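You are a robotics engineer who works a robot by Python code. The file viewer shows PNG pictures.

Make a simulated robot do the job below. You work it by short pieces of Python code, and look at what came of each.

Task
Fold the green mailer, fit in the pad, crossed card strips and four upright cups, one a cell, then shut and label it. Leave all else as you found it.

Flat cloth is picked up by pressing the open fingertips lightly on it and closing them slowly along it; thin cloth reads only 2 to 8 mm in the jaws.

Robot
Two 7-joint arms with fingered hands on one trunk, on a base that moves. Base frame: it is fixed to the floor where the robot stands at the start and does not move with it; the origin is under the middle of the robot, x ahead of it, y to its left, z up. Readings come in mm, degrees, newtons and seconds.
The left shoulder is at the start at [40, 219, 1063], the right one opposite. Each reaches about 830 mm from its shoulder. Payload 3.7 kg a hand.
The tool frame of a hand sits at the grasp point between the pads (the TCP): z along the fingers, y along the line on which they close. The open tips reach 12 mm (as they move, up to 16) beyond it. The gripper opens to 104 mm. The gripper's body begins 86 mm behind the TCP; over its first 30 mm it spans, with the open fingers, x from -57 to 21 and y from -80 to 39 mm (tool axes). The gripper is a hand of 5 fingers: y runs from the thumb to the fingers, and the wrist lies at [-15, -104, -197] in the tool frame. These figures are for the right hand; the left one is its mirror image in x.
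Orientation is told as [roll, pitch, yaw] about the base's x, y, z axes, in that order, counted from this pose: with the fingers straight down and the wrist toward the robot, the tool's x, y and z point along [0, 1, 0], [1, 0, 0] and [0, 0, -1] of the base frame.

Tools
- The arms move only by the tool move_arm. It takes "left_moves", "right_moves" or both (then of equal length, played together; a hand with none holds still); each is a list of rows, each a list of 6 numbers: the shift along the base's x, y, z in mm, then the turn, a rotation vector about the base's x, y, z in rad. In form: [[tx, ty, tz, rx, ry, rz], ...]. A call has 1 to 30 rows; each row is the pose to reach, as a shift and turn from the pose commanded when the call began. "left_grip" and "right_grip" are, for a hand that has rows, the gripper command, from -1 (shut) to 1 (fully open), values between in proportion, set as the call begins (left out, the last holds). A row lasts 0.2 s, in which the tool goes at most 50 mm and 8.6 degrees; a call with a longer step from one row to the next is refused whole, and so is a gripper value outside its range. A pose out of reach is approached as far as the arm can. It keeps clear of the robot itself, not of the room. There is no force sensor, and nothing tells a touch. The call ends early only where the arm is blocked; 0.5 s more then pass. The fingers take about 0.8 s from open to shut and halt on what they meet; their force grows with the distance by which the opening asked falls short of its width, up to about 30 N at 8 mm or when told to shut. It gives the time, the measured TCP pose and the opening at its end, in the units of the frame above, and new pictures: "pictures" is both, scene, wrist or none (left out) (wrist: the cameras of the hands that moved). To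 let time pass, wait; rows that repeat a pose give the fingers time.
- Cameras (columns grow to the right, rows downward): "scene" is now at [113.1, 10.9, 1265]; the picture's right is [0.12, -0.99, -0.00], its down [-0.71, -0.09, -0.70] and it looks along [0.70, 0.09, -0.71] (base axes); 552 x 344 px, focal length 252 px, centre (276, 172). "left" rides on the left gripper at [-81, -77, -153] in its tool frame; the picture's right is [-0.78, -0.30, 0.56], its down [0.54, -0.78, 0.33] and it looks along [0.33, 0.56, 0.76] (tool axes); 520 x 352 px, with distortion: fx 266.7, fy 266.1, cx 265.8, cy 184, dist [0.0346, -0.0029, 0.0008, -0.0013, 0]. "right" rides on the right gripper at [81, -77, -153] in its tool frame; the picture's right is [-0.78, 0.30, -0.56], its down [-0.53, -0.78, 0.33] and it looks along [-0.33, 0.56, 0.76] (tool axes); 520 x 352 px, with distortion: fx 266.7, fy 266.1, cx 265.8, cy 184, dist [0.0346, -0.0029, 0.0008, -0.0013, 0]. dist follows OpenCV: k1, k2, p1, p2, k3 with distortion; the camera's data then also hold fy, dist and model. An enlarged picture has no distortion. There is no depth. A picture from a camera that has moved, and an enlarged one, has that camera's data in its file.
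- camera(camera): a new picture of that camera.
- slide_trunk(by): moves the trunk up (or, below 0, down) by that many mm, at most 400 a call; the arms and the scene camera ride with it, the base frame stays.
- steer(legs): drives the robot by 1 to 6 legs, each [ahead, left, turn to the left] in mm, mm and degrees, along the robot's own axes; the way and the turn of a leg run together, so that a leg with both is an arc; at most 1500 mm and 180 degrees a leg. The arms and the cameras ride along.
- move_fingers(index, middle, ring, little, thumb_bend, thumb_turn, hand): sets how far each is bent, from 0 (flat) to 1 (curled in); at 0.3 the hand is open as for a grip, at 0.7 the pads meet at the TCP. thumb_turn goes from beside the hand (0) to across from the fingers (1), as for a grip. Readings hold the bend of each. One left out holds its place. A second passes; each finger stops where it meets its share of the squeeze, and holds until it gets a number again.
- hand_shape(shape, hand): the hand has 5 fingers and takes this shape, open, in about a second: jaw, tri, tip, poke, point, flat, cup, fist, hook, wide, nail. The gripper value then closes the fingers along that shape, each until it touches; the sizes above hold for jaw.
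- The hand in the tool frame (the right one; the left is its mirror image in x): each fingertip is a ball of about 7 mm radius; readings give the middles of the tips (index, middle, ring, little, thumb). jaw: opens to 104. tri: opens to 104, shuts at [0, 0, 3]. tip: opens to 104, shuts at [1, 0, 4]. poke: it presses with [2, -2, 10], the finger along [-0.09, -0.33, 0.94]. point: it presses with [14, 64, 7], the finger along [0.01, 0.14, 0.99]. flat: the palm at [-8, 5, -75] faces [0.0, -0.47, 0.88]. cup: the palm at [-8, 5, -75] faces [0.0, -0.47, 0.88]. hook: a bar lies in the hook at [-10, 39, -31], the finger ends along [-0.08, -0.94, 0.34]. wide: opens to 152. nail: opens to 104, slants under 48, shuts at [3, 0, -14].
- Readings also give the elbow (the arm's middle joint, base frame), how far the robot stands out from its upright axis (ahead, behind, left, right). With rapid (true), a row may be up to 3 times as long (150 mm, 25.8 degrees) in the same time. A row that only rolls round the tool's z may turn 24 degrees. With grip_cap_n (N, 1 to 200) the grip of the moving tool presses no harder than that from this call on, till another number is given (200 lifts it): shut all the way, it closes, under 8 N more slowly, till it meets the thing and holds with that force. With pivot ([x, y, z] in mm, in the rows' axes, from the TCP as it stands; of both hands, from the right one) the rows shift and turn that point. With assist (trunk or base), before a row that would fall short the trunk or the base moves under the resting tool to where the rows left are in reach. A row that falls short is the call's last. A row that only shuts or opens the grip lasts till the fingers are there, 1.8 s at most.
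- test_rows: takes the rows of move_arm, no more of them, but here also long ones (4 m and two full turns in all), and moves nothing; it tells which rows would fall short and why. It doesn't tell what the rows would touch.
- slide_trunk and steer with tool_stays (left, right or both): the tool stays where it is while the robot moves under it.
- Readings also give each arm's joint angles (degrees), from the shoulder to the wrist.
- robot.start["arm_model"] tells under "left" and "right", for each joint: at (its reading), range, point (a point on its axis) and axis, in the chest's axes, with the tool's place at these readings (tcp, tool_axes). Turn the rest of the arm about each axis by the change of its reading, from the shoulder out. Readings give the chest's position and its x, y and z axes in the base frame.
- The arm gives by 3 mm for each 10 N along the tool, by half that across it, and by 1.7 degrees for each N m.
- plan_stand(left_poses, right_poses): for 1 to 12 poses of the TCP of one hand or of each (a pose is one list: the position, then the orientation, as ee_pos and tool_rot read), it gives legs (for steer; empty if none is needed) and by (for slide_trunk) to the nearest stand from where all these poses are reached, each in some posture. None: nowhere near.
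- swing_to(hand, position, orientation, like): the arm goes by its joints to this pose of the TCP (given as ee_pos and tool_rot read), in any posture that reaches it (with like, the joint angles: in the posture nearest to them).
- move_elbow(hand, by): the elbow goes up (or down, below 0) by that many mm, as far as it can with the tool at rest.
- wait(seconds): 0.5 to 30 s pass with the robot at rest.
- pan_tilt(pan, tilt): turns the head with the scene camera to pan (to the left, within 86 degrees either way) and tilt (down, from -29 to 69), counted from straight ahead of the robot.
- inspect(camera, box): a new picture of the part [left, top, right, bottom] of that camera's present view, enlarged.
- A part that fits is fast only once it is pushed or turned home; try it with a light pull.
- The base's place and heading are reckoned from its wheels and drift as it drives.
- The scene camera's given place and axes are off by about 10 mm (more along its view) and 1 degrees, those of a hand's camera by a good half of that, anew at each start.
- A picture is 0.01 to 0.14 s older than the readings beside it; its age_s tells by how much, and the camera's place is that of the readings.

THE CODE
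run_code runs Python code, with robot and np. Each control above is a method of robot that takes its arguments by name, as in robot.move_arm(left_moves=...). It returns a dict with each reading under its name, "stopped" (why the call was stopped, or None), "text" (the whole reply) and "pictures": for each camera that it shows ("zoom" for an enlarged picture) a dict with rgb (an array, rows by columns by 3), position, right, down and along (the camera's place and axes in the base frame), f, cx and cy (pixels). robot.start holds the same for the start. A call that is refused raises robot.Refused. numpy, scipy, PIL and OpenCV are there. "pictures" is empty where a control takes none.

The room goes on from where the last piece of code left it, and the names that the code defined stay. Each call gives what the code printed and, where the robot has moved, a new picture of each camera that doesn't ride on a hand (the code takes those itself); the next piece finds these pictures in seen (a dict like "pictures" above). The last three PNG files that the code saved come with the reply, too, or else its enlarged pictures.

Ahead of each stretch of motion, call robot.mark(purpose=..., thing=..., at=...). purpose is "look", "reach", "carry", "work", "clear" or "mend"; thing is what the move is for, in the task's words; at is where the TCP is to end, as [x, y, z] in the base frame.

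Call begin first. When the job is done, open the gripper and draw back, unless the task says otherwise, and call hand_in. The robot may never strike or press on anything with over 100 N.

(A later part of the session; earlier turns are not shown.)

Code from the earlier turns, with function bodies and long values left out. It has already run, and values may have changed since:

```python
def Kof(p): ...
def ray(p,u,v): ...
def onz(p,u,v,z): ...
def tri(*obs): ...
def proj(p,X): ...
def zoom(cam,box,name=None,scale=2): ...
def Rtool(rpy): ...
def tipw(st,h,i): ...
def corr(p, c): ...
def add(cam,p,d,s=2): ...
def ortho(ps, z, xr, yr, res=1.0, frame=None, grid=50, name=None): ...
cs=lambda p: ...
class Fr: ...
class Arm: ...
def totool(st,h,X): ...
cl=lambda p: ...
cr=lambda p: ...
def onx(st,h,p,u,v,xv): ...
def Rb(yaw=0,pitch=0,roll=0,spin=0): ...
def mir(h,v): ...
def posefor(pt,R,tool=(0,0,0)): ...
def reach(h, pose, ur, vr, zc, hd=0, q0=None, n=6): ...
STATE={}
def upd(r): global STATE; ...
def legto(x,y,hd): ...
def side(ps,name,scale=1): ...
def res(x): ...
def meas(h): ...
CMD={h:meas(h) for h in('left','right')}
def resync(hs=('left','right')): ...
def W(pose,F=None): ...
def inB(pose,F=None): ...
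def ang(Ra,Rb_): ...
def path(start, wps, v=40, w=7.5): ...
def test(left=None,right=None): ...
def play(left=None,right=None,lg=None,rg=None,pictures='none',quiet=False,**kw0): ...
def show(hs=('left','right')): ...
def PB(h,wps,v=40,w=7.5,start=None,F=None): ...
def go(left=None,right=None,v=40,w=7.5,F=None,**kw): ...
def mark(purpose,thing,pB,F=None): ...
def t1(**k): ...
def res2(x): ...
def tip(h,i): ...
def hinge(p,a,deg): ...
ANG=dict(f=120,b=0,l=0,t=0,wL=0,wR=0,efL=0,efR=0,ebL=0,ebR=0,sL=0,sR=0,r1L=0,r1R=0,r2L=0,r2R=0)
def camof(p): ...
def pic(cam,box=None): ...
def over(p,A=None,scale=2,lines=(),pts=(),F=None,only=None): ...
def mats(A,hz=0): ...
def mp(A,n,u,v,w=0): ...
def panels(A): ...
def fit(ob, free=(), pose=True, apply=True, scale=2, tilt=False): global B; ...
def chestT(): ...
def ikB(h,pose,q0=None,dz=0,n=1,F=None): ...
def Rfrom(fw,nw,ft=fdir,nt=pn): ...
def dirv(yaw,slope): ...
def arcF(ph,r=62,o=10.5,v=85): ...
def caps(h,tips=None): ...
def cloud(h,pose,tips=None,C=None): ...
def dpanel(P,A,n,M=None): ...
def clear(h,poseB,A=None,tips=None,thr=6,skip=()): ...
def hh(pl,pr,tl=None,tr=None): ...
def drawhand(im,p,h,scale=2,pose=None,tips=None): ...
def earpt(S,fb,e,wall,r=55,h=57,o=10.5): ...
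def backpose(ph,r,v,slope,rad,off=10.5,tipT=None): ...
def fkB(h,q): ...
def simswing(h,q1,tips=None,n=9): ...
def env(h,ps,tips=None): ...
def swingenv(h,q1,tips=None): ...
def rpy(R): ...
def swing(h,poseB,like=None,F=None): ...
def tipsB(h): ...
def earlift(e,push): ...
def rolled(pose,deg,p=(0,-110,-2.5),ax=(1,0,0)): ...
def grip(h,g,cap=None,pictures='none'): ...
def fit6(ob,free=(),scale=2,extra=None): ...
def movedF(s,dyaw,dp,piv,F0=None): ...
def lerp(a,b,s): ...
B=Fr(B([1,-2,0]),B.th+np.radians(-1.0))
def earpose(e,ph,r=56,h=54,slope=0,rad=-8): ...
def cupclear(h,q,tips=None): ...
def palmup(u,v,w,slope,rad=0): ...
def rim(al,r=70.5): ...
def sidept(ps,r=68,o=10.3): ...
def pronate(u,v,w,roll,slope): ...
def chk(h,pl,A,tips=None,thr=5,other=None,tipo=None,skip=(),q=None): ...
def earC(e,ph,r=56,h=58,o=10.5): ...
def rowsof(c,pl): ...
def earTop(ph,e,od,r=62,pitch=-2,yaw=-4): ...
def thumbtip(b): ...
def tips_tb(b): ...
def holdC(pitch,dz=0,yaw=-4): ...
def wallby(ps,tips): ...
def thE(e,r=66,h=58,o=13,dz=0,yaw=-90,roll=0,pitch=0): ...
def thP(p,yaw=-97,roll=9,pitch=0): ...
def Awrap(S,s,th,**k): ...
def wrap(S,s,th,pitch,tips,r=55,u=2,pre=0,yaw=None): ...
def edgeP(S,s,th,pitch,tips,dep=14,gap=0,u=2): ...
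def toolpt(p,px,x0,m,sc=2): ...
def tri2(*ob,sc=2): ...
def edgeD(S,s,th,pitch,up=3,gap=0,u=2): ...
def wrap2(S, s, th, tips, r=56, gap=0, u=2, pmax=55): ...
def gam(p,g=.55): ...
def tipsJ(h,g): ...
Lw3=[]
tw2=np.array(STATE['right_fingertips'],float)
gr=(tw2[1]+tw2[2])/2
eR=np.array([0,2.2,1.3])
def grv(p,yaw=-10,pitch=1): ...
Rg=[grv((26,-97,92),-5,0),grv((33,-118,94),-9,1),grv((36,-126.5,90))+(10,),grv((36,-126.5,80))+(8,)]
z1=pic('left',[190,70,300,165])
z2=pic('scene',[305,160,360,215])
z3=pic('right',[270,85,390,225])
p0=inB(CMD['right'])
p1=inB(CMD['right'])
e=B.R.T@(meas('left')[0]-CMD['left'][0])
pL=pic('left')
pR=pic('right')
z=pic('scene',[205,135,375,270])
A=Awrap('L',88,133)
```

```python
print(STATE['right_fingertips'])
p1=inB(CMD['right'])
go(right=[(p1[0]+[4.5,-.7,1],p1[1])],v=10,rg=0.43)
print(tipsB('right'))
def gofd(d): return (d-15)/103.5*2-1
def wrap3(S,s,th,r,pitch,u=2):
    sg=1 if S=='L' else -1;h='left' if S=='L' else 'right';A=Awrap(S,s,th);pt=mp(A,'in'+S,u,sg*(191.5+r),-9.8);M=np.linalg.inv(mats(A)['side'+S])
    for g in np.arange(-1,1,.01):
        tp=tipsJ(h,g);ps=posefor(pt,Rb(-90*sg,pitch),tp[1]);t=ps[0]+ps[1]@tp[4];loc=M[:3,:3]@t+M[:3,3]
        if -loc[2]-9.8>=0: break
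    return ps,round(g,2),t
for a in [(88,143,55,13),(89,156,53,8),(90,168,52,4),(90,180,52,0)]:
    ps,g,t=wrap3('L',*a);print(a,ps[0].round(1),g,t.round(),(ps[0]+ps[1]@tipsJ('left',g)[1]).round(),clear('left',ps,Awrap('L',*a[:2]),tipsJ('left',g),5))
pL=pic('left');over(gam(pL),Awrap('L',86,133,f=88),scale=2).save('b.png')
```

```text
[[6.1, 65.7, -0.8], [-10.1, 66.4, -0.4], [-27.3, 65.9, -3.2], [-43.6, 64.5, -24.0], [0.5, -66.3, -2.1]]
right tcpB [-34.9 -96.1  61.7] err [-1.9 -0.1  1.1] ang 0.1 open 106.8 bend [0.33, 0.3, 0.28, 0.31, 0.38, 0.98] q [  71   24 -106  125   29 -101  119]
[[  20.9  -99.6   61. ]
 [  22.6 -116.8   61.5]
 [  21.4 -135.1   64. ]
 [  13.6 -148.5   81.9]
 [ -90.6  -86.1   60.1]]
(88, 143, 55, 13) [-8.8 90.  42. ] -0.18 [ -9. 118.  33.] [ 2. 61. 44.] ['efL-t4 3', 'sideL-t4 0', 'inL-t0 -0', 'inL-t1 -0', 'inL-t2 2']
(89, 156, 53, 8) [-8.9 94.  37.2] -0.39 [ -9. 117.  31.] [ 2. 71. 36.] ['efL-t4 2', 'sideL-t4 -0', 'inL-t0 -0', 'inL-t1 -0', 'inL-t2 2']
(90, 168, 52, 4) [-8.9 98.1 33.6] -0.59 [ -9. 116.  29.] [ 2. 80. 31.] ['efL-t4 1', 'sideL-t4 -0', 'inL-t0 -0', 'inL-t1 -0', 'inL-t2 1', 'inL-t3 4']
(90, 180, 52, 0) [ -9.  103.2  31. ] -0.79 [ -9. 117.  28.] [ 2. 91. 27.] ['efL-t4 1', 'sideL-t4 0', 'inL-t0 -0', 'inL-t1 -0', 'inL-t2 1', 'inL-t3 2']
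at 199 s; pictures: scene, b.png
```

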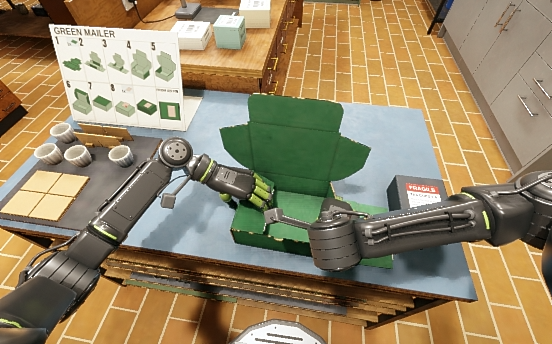

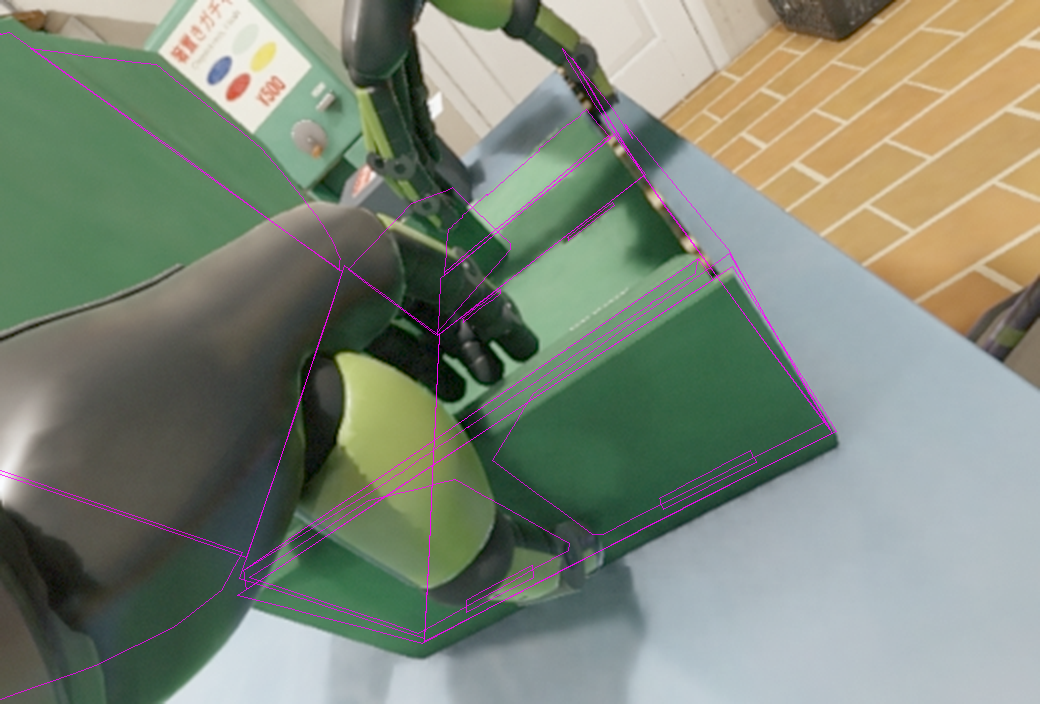

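```python
dE=np.array([0,-.5,-3.8])
for a in [(88,144,55,16),(89,157,53,11),(90,168,52,6)]:
    ps,g,t=wrap3('L',*a)
    go(left=[(ps[0]+dE,ps[1])],v=12,lg=float(g))
    e=B.R.T@(meas('left')[0]-CMD['left'][0])
    if np.linalg.norm(e)>8.5: print('resist',a);break
show(['right']);print(tipsB('left'),tipsB('right')[4])
pS=pic('scene'); pL=pic('left'); pR=pic('right')
z=pic('scene',[205,135,375,270])
A=Awrap('L',a[0],a[1],f=90,b=89)
over(z,A,scale=2).save('a.png'); over(gam(pL),A,scale=2).save('b.png'); over(gam(pR),A,scale=2).save('c.png')
```

```text
left tcpB [-9.1 90.  37.7] err [-0.3  0.   1.8] ang 0.3 open 54.1 bend [0.48, 0.49, 0.51, 0.52, 0.5, 1.0] q [ 24  33 -28  92  89 -80 -71]
left tcpB [-8.2 93.5 35.4] err [ 0.7 -0.6  3.7] ang 0.5 open 44.4 bend [0.52, 0.53, 0.55, 0.56, 0.54, 1.0] q [ 26  33 -30  94  85 -81 -68]
left tcpB [-8.7 96.6 35.2] err [ 0.3 -1.4  6.1] ang 0.9 open 39.9 bend [0.53, 0.53, 0.56, 0.58, 0.56, 1.0] q [ 27  34 -32  95  82 -82 -65]
right tcpB [-34.8 -96.7  61.6] err [-1.8 -0.7  1. ] ang 0.1 open 108.2 bend [0.28, 0.29, 0.28, 0.27, 0.38, 0.97] q [  71   24 -106  125   29 -101  119]
[[-14.6  67.4  34.6]
 [  2.2  67.   35.3]
 [ 19.   71.6  38.8]
 [ 33.6  72.3  50.2]
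 [ -8.5 120.7  28.9]] [-95.8 -84.9  60.6]
at 202 s; pictures: scene, a.png, b.png, c.png
```

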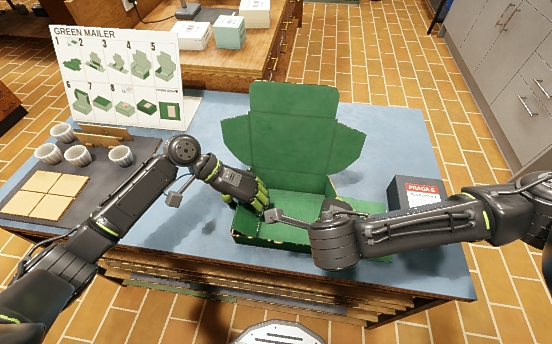

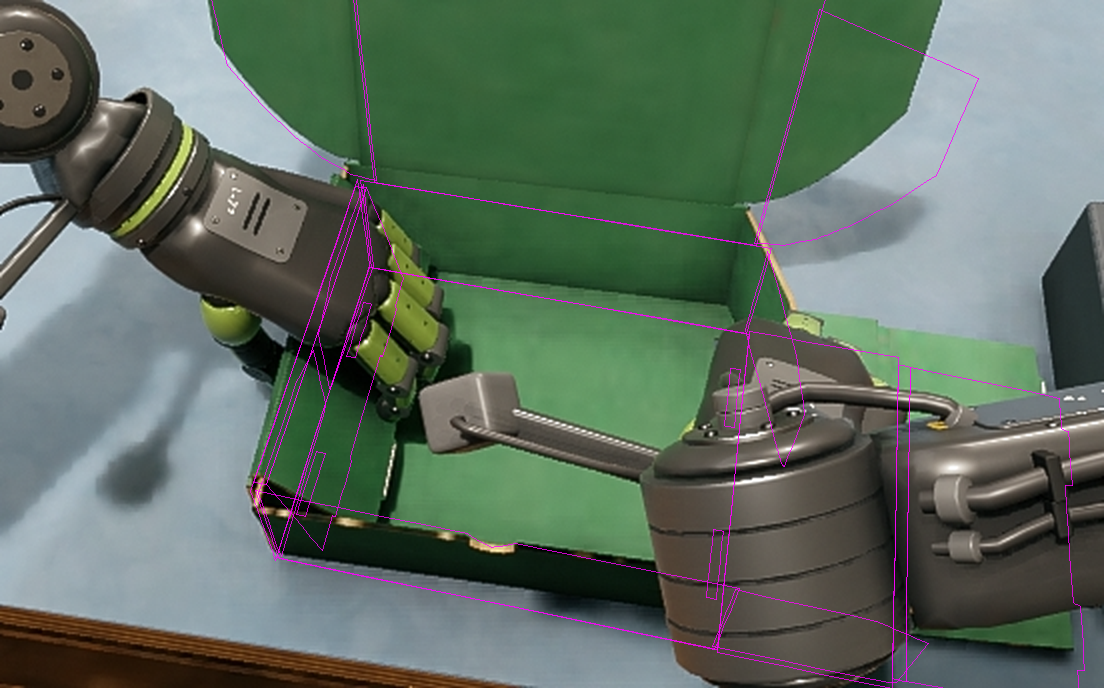

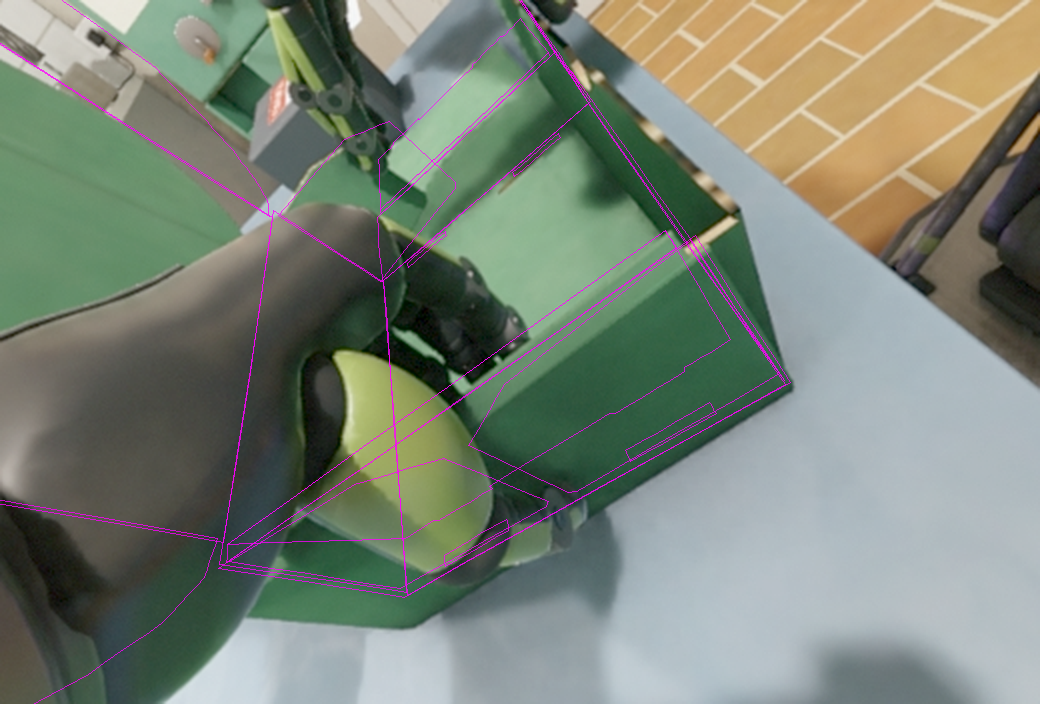

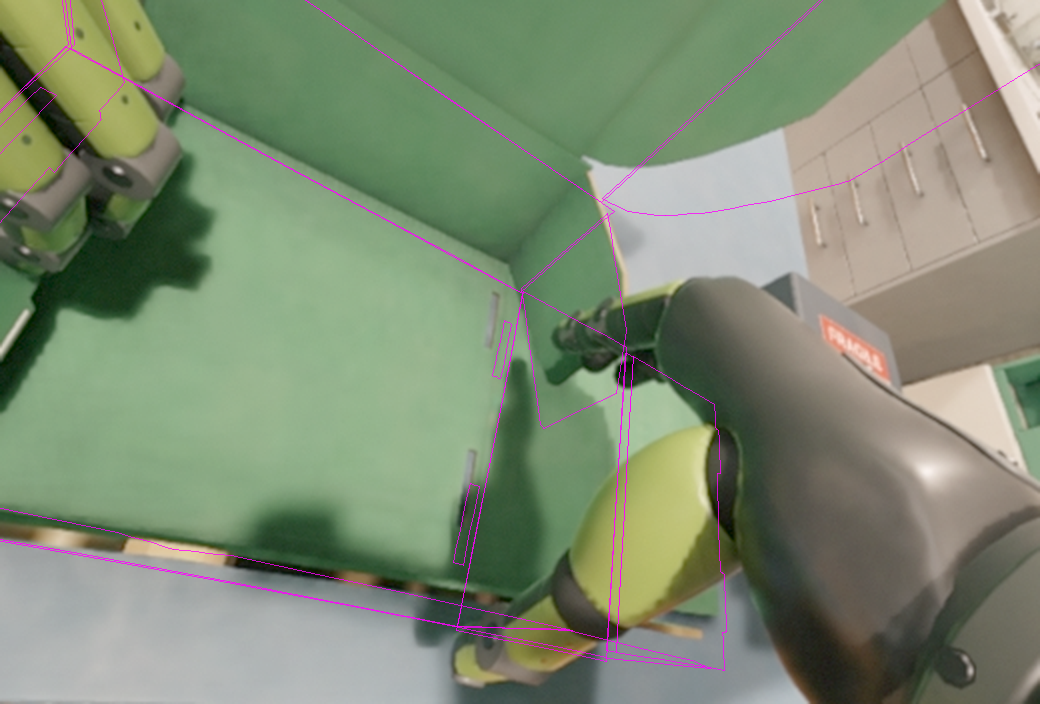

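```python
ANG.update(Awrap('L',87,140,f=80,b=82))
ob=[(pR,'base',(86,-106.5),(512,263)),(pR,'lid',(165,-97.5),(583,158)),(pR,'base',(46,-101),(493,320)),(z,'base',(86,-106.5),(728,303)),(z,'lid',(165,-97.5),(738,205)),(z,'front',(-164.3,105,-1.4),(257,511)),(z,'base',(-87,107,-1),(280,553)),
(pL,'base',(-87.5,108,-2.5),(792,388)),(pL,'base',(87.5,108,-2.5),(412,628)),(z,'wingR',(237.5,-165),(908,112)),(z,'wingL',(237.5,165),(215,42)),(z,'inR',(80,-267.7),(1033,348)),(z,'inR',(-80,-267.7),(1072,648)),(z,'inL',(-62,271,-2.8),(386,503))]
A6,F6,x6=fit6(ob,free=('f','b','sL','r2L'))
fit(ob,free=('f','b','r2L'))
z1=pic('scene',[225,185,290,250]);z2=pic('right',[255,120,355,210])
over(gam(z1),ANG,2,only=['inL','efL','front','sideL']).save('a.png');over(gam(z2),ANG,2,only=['ebR']).save('b.png');over(gam(pL),ANG,2).save('c.png');show();print(tipsB('left'),tipsB('right'))
```

```text
pose [ 9.1  4.9 -1.2  0.4 -0.2  4.2] {'f': np.float64(84.0), 'b': np.float64(82.4), 'sL': np.float64(82.1), 'r2L': np.float64(76.9)} res [1.4 1.5 1.1 1.6 0.8 0.3 2.7 2.  1.2 0.2 0.6 1.  0.9 0. ]
shift [8.9 5.1] turn 4.0 {'f': np.float64(83.6), 'b': np.float64(82.9), 'r2L': np.float64(77.9)} res [0.6 2.1 1.3 1.5 1.  1.8 2.1 2.  1.4 0.4 1.1 0.8 1.8 1.6]
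left tcpB [-11.1  92.4  35.2] err [ 0.2 -1.4  6.1] ang 0.9 open 39.9 bend [0.53, 0.53, 0.56, 0.58, 0.56, 1.0] q [ 27  34 -32  95  82 -82 -65]
right tcpB [-50.6 -98.5  61.6] err [-1.8 -0.6  1. ] ang 0.1 open 108.2 bend [0.28, 0.29, 0.28, 0.27, 0.38, 0.97] q [  71   24 -106  125   29 -101  119]
[[-19.1  63.8  34.6]
 [ -2.4  62.2  35.3]
 [ 14.7  65.7  38.8]
 [ 29.4  65.3  50.2]
 [ -9.3 116.5  28.9]] [[   9.2 -106.9   61.3]
 [   7.4 -123.9   59.9]
 [   2.6 -140.5   64.4]
 [  -3.7 -155.4   84.2]
 [-110.7  -82.5   60.6]]
at 202 s; pictures: a.png, b.png, c.png
```

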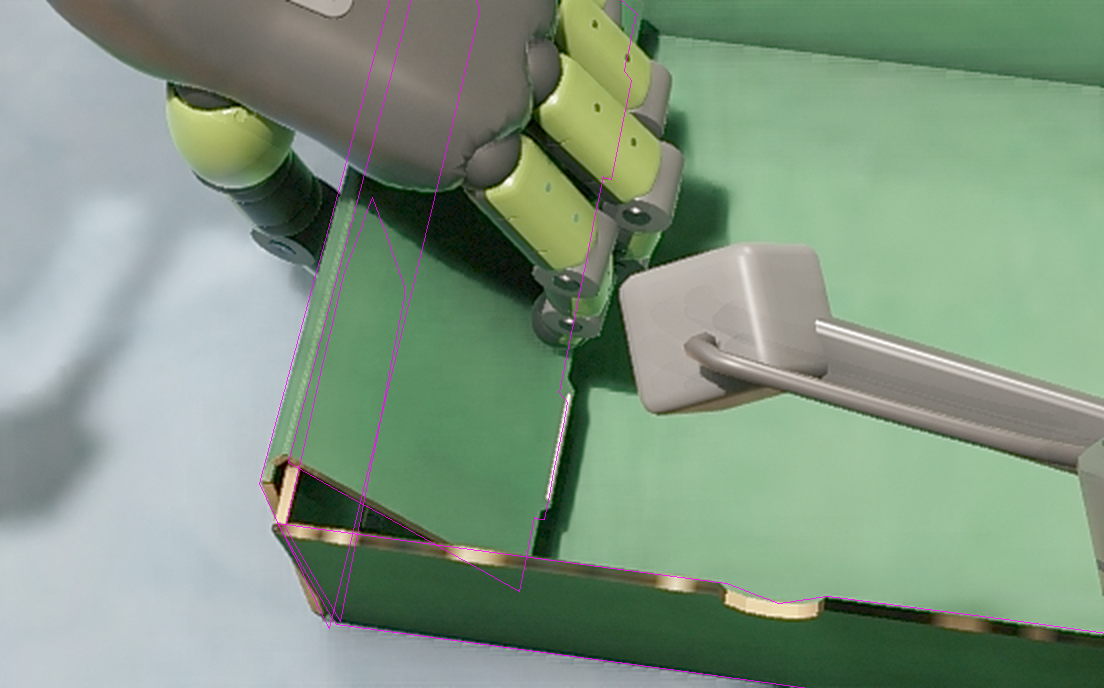

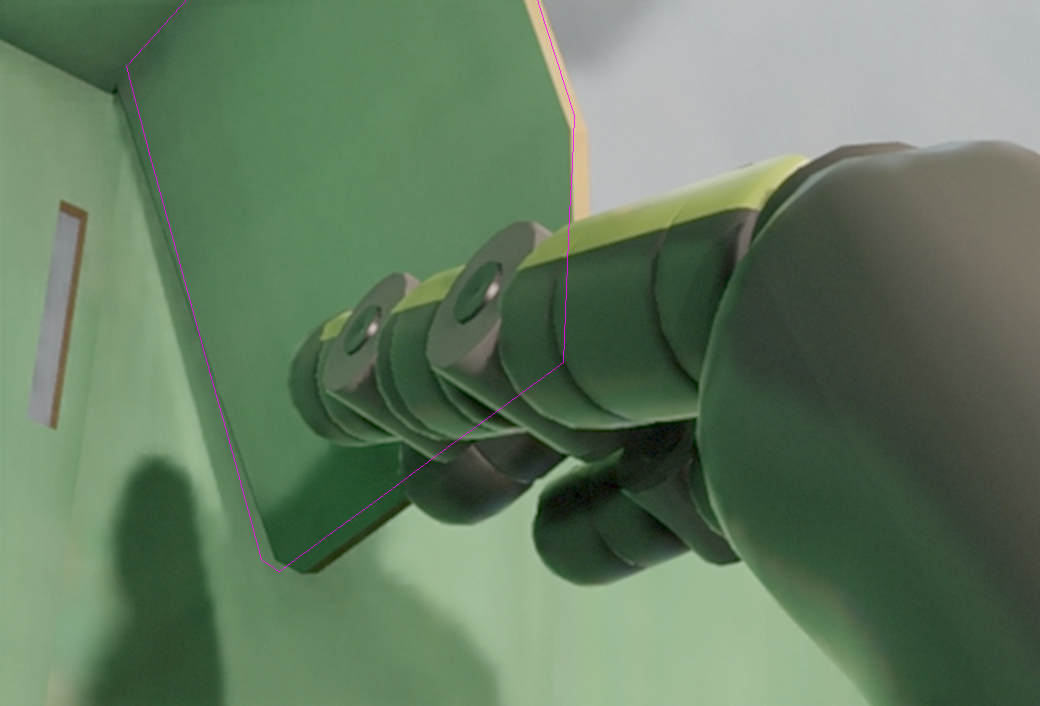

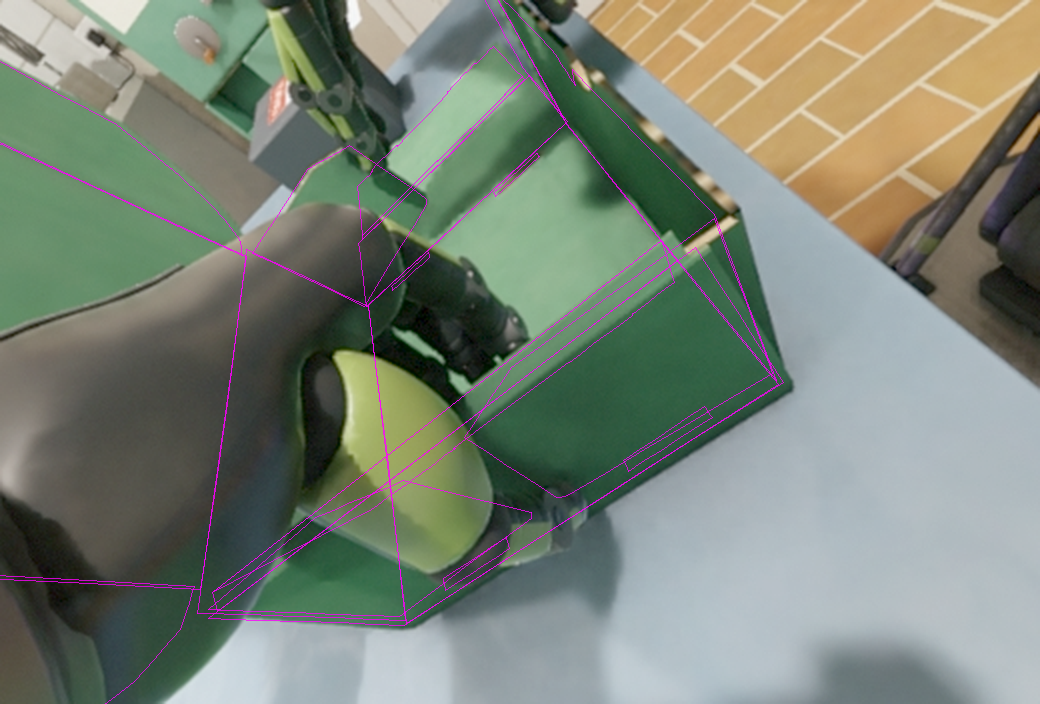

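```python
c=inB(CMD['left']);print(c[0])
mark('work','left inner wall of the green mailer',[-11,100,29])
go(left=[(np.array([c[0][0],99.5,28.5]),Rb(-93,3))],v=6,lg=-0.65,grip_cap_n=200)
print(tipsB('left'),STATE['left_fingertips'])
pS=pic('scene'); pL=pic('left'); pR=pic('right')
z=pic('scene',[205,135,375,270]);z1=pic('scene',[225,185,290,250])
A=Awrap('L',89,168)
over(z,A,scale=2).save('a.png'); over(gam(pL),A,scale=2).save('b.png'); over(gam(z1),None,scale=2).save('c.png')
```

```text
[-11.27  93.81  29.12]
left tcpB [-9.6 98.1 34.2] err [ 1.7 -1.4  5.7] ang 1.0 open 37.7 bend [0.54, 0.54, 0.57, 0.58, 0.57, 1.0] q [ 28  34 -33  96  79 -82 -62]
[[-17.4  70.4  32.2]
 [ -0.2  69.1  32.4]
 [ 15.3  72.1  35.7]
 [ 31.3  70.8  48. ]
 [ -7.3 121.1  28.7]] [[-6.3, 27.8, 3.9], [11.0, 28.2, 3.8], [26.3, 24.6, 0.3], [42.4, 25.8, -11.8], [1.0, -23.5, 3.9]]
at 202 s; pictures: scene, a.png, b.png, c.png
```

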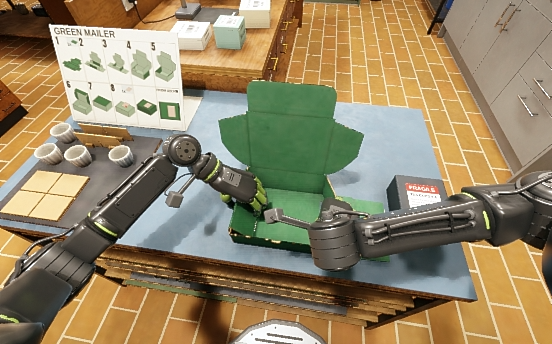

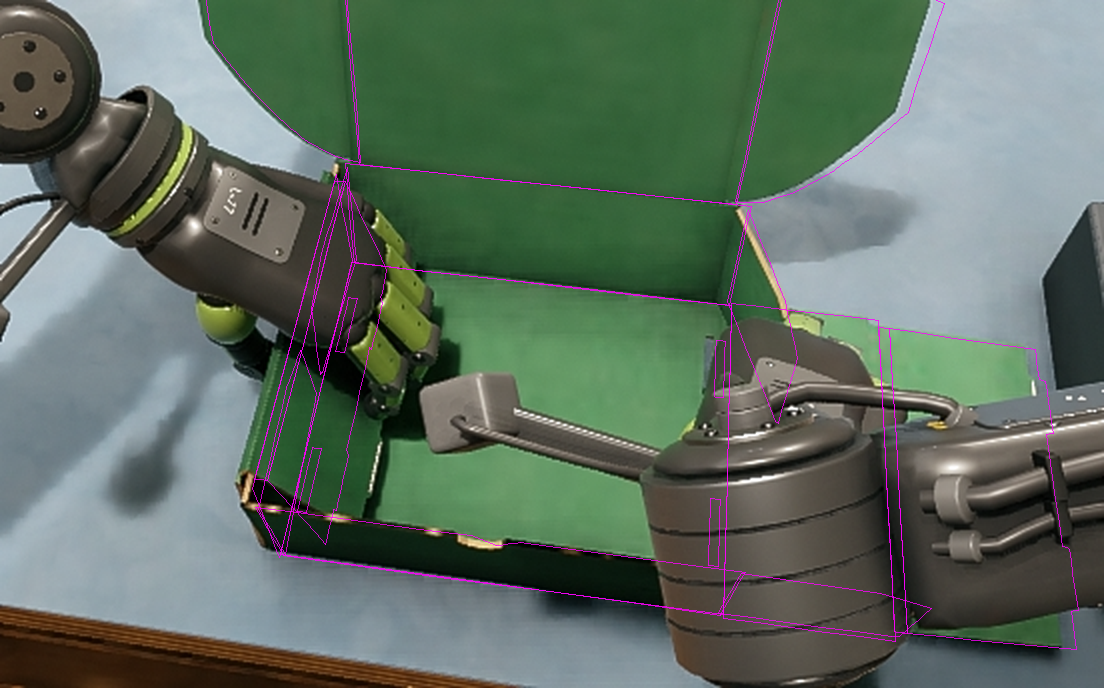

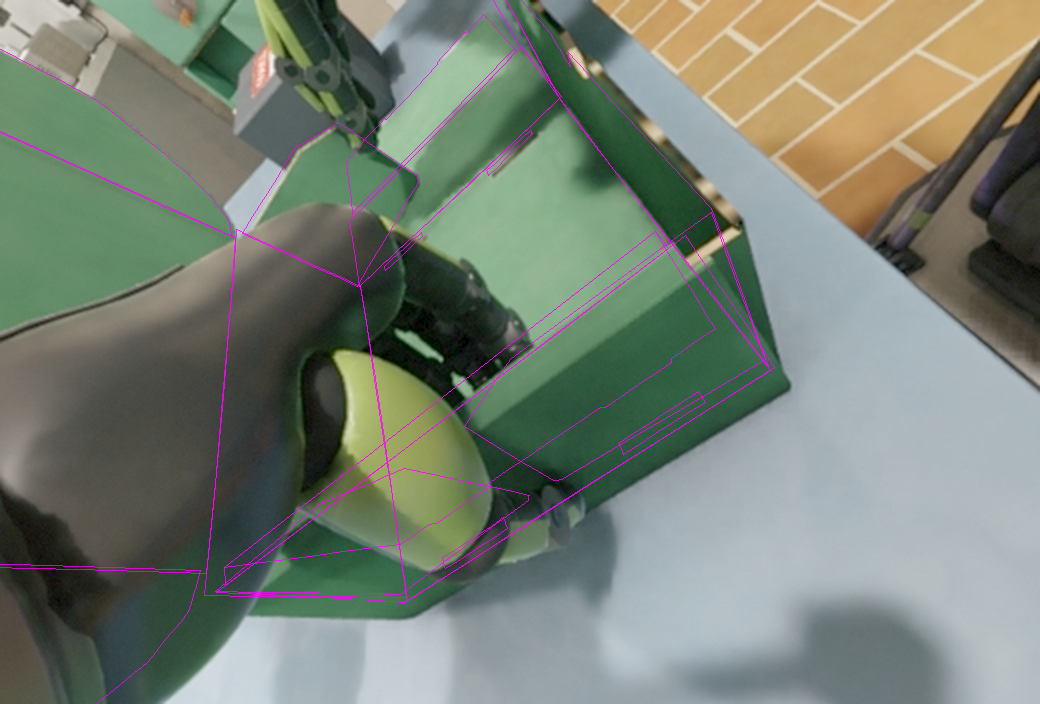

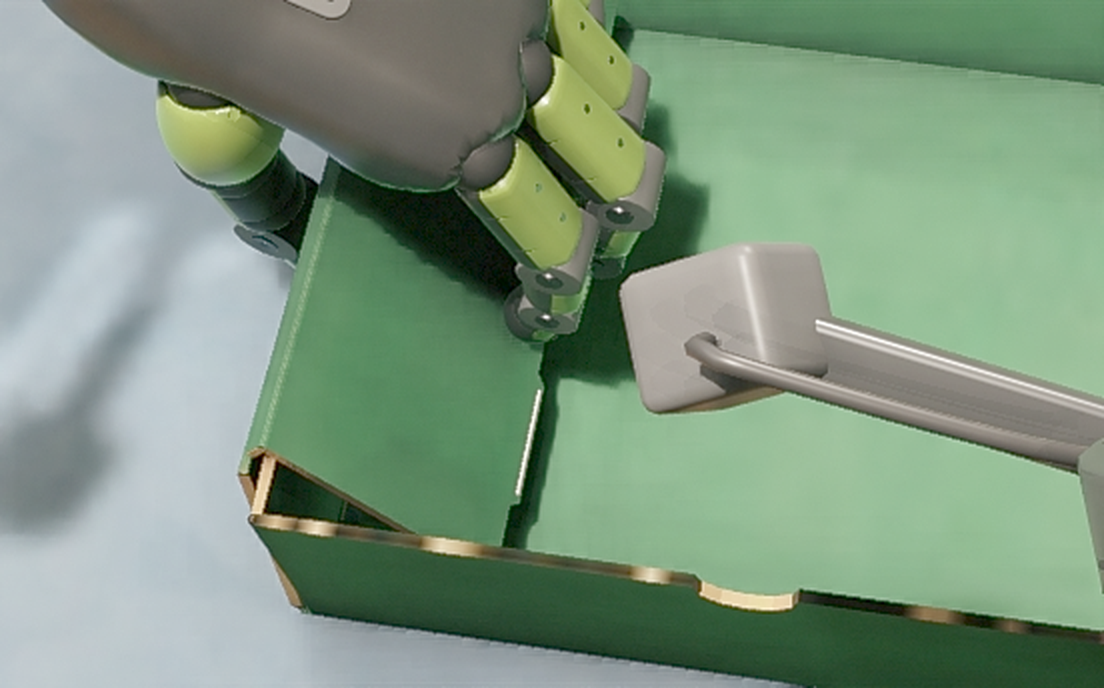

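```python
ANG.update(Awrap('L',87,153,f=83,b=83))
z2=pic('right',[240,60,380,215]);z3=pic('scene',[300,150,360,210])
over(gam(z2),ANG,2,only=['ebR','back','base']).save('a.png');over(gam(z3),ANG,2,only=['ebR','back','base']).save('b.png');over(gam(pR),ANG,2).save('c.png')
```

```text
at 202 s; pictures: a.png, b.png, c.png
```

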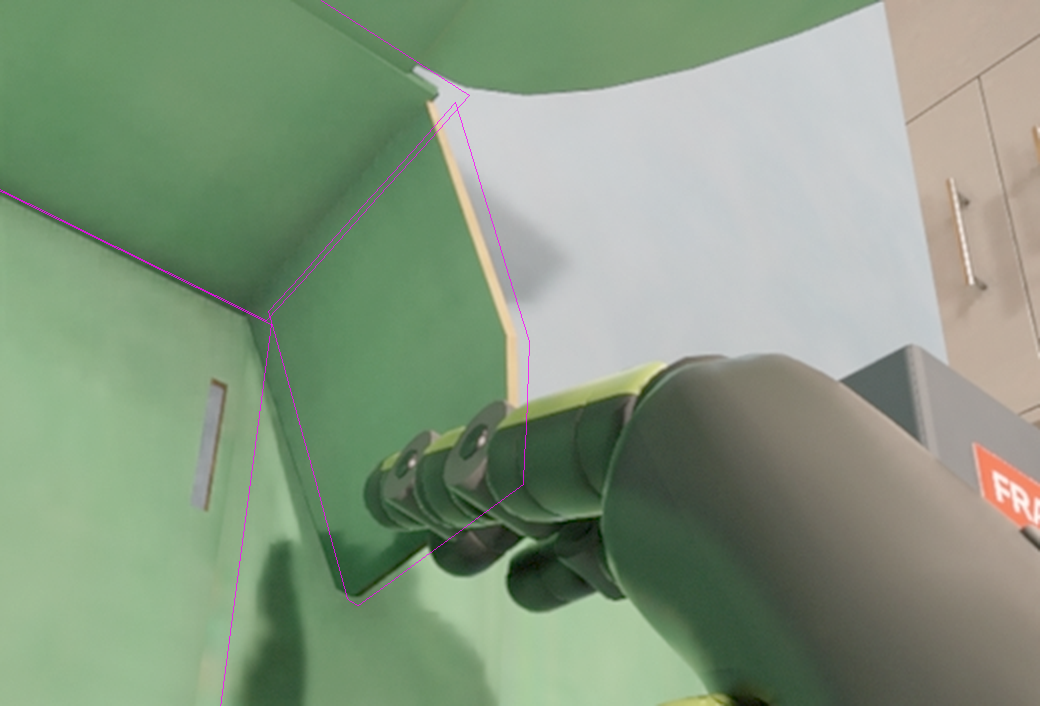

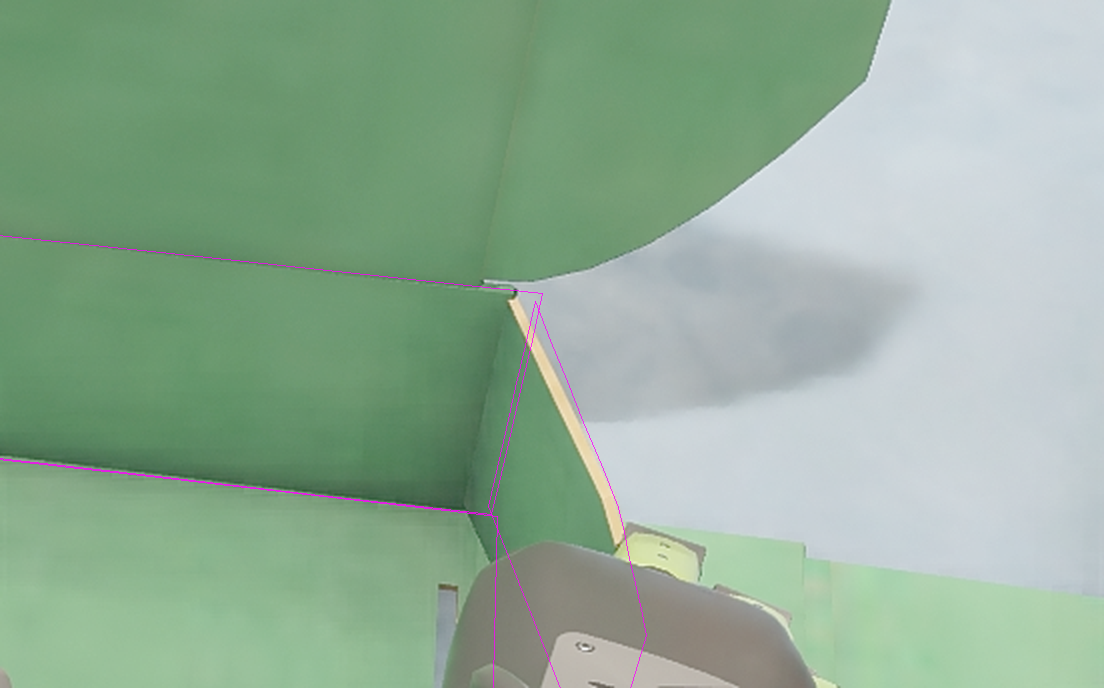

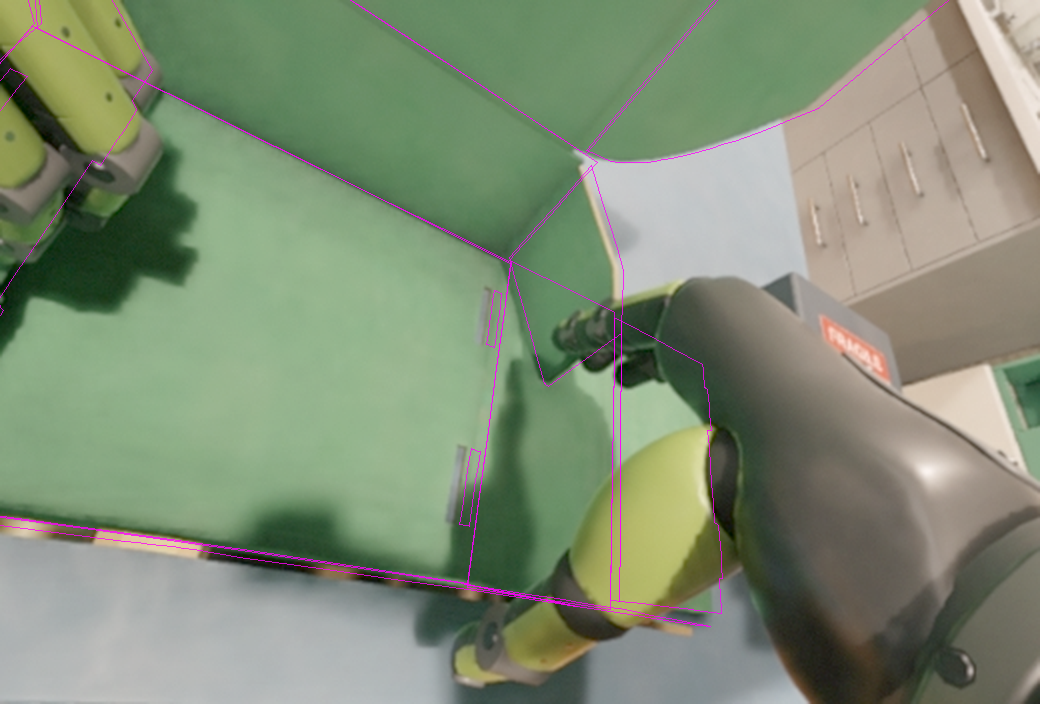

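```python
fit([(z2,'base',(86,-106),(250,316)),(z2,'lid',(165,-97),(413,68)),(z3,'base',(86,-106),(468,512)),(z3,'lid',(165,-97),(484,282)),(z2,'ebR',(89.3,-185),(342,594)),(z2,'base',(62,-101),(218,382)),(z,'front',(-164.3,105,-1.4),(246,507)),(z,'base',(-87,107,-1),(268,549)),(z,'wingL',(237.5,165),(205,38)),(z,'inR',(-80,-267.7),(1061,646)),(pL,'base',(-87.5,108,-2.5),(789,388))],free=('b','ebR','f'))
E0=B.inv(tri2((z2,(432,103)),(z3,(513,299))));E1=B.inv(tri2((z2,(512,335)),(z3,(606,492))))
print(E0,E1,mp(ANG,'ebR',162,-103.7,-1.4),mp(ANG,'ebR',158.7,-161.6,-1.4))
show();print(tipsB('left'),tipsB('right'))
```

```text
shift [0.6 6. ] turn -0.16 {'b': np.float64(82.8), 'ebR': np.float64(69.3), 'f': np.float64(83.8)} res [1.7 4.2 2.  1.3 1.7 1.6 2.6 2.5 1.5 1.2 1. ]
[  97.12 -105.62   71.55] [  44.71 -125.95   75.11] [  96.26 -105.01   75.04] [  42.12 -125.5    78.54]
left tcpB [-10.5  92.   34.2] err [ 1.7 -1.4  5.7] ang 1.0 open 37.7 bend [0.54, 0.54, 0.57, 0.58, 0.57, 1.0] q [ 28  34 -33  96  79 -82 -62]
right tcpB [ -50.9 -104.5   61.6] err [-1.7 -0.4  1. ] ang 0.2 open 108.2 bend [0.28, 0.29, 0.28, 0.27, 0.38, 0.97] q [  71   24 -106  125   29 -101  119]
[[-18.2  64.4  32.2]
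 [ -0.9  63.1  32.4]
 [ 14.5  66.1  35.7]
 [ 30.5  64.9  48. ]
 [ -8.2 115.1  28.7]] [[   9.  -112.8   61.3]
 [   7.2 -129.8   59.9]
 [   2.4 -146.4   64.4]
 [  -3.9 -161.4   84.2]
 [-111.   -88.5   60.6]]
at 202 s; pictures: none, as the robot has not moved
```

```python
eR=np.array([-.6,0,.8])
def mid(p,yaw=-9,pitch=6.5): return posefor(np.array(p)-eR,Rb(yaw,pitch),[-10.9,83.2,-14.3])
Rg=[mid((48,-123.5,94),-10,4),mid((52.5,-123.4,87))+(10,),mid((52.5,-123.4,80.5))+(7,)]
for ps in Rg: print(ps[0].round(),clear('right',ps,ANG,tw2,5),(ps[0]+ps[1]@tw2[4]).round(),ikB('right',ps)[0].round())
c=inB(CMD['right']);cl_=inB(CMD['left'])
mark('mend','back-right ear of the green mailer',Rg[-1][0])
go(right=[(c[0]+[3,2,22],Rb(-12,3))],left=[(cl_[0]+[0,0,1.5],cl_[1])],v=25,lg=-0.2)
go(right=Rg,v=20,rg=1)
print(tipsB('right'))
z2=pic('right',[240,60,380,215]);z3=pic('scene',[300,150,360,210]);z1=pic('left',[120,20,240,125])
pts=[tipw(STATE,'right',1)]
over(gam(z2),ANG,2,only=['ebR'],pts=pts).save('a.png');over(gam(z3),ANG,2,only=['ebR'],pts=pts).save('b.png');over(gam(z1),ANG,2,only=['ebR'],pts=pts).save('c.png')
```

```text
[-30. -99.  73.] [] [-114.  -85.   83.] [  74.   24. -106.  124.   28.  -98.  115.]
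[ -25. -100.   63.] ['front-t4 4', 'ebR-t1 1'] [-110.  -87.   68.] [  73.   24. -109.  123.   23.  -97.  116.]
[ -25. -100.   56.] ['front-t4 4', 'front-th 2', 'ebR-t0 4', 'ebR-t1 -5'] [-110.  -87.   62.] [  72.   24. -109.  122.   22.  -97.  116.]
left tcpB [-11.1  92.3  32.8] err [ 1.  -1.1  2.8] ang 0.5 open 42.1 bend [0.51, 0.52, 0.55, 0.56, 0.55, 1.0] q [ 28  34 -33  96  78 -82 -62]
right tcpB [ -47.2 -101.9   83.2] err [-1.1  0.2  0.6] ang 0.4 open 108.2 bend [0.28, 0.29, 0.28, 0.27, 0.38, 0.97] q [  73   24 -104  127   29 -104  118]
right tcpB [-29.3 -96.5  62.8] err [-4.1  3.5  6.7] ang 1.5 open 151.6 bend [0.14, 0.16, 0.13, 0.0, 0.0, 1.0] q [  73   24 -108  123   25  -97  116]
[[  50.8 -102.8   84.1]
 [  49.8 -120.1   84.4]
 [  47.8 -137.2   87.5]
 [  35.9 -152.4  106.3]
 [-113.8  -84.5   71.7]]
at 205 s; pictures: scene, a.png, b.png, c.png
```

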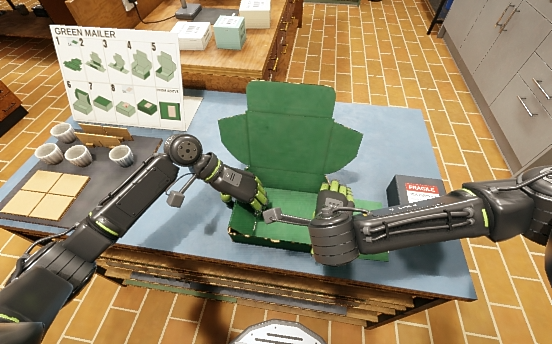

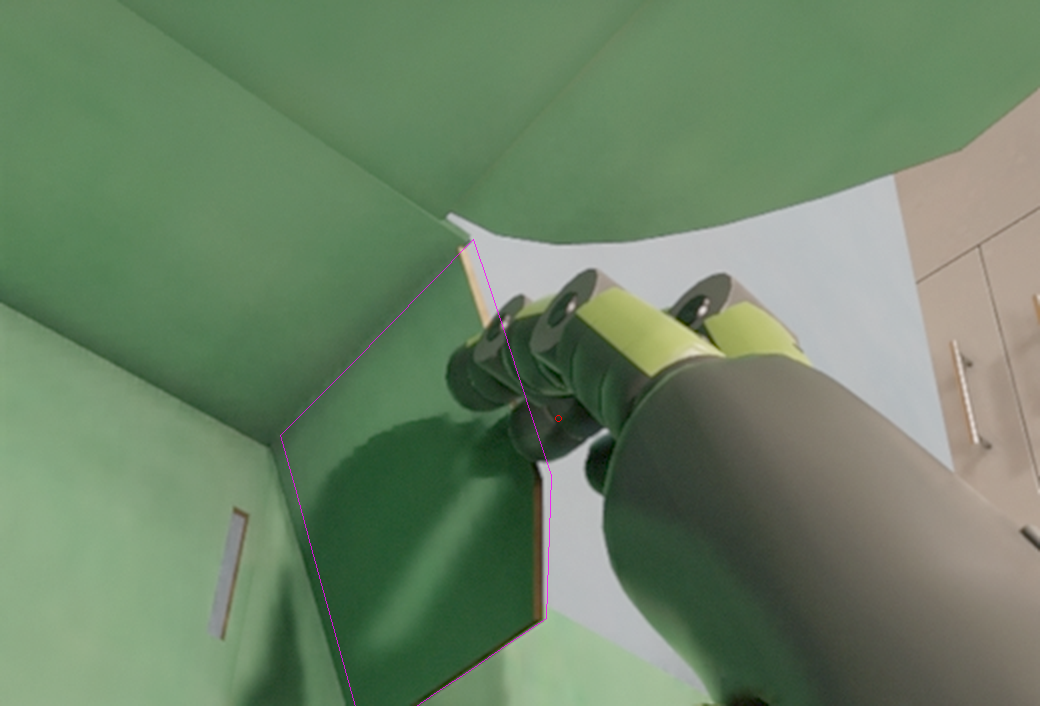

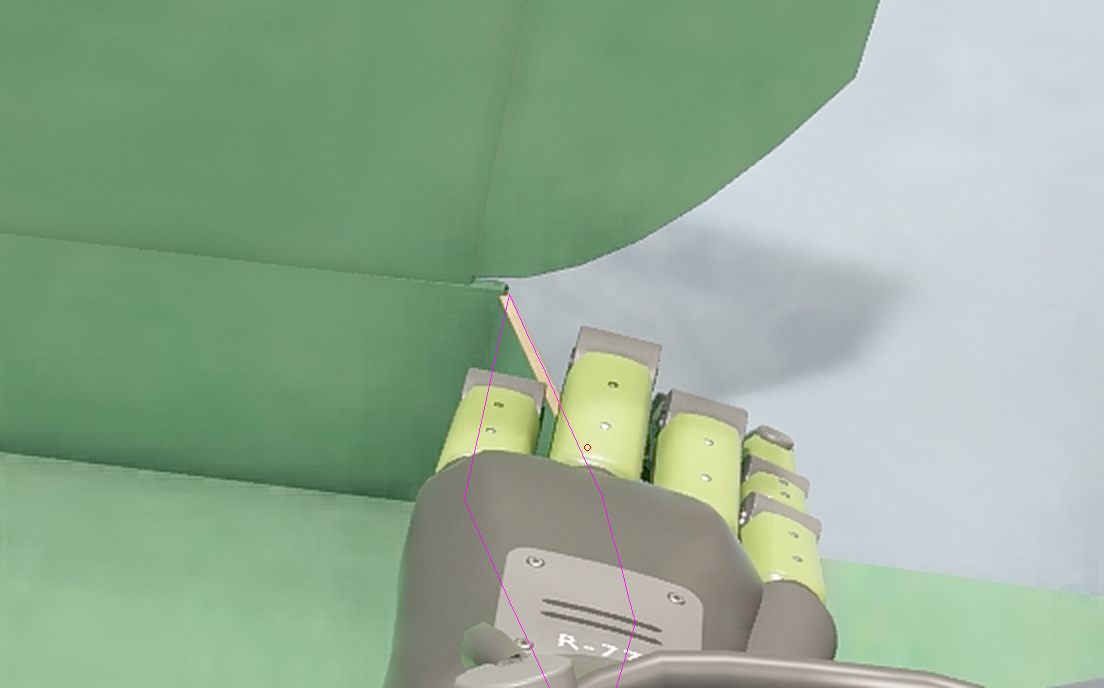

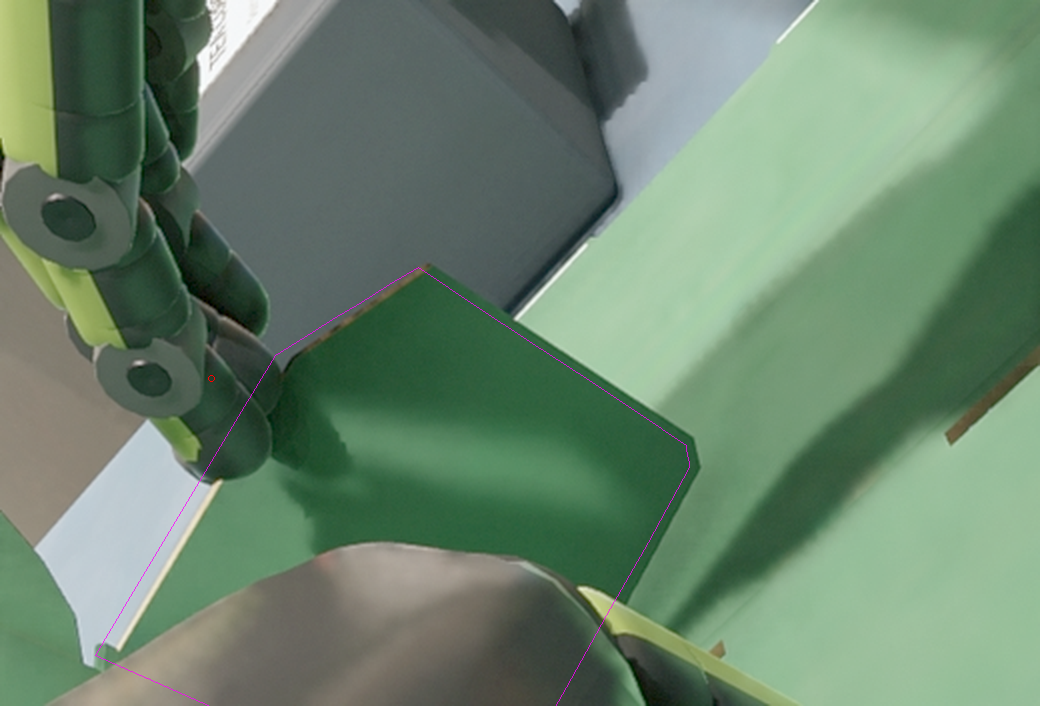

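```python
c=inB(CMD['right'])
mark('work','front and back walls of the green mailer',c[0])
go(right=[(c[0]+[.5,-1.5,4],c[1])],v=3,rg=0.66)
print(STATE['right_fingertips']);print(tipsB('right'));show(['left'])
pS=pic('scene'); pL=pic('left'); pR=pic('right')
z=pic('scene',[205,135,375,270])
A=Awrap('L',88,150,f=89,b=91)
over(z,A,scale=2).save('a.png'); over(gam(pL),A,scale=2).save('b.png'); over(gam(pR),A,scale=2).save('c.png')
```

```text
right tcpB [-24.4 -98.6  65.8] err [0.3 2.9 5.7] ang 0.6 open 140.8 bend [0.25, 0.19, 0.24, 0.21, 0.0, 1.0] q [  73   24 -108  123   23  -98  116]
[[6.0, 69.8, -3.7], [-10.7, 79.2, -7.5], [-27.6, 68.0, -5.1], [-42.7, 65.4, -25.3], [0.2, -82.2, -14.2]]
[[  44.5 -103.6   78. ]
 [  50.6 -121.6   82.9]
 [  37.2 -136.5   79. ]
 [  29.8 -150.7   98.7]
 [-106.7  -85.1   69.9]]
left tcpB [-11.7  94.   31.6] err [0.4 0.5 1.6] ang 0.3 open 39.9 bend [0.53, 0.54, 0.56, 0.57, 0.56, 1.0] q [ 28  34 -33  96  78 -82 -62]
at 206 s; pictures: scene, a.png, b.png, c.png
```

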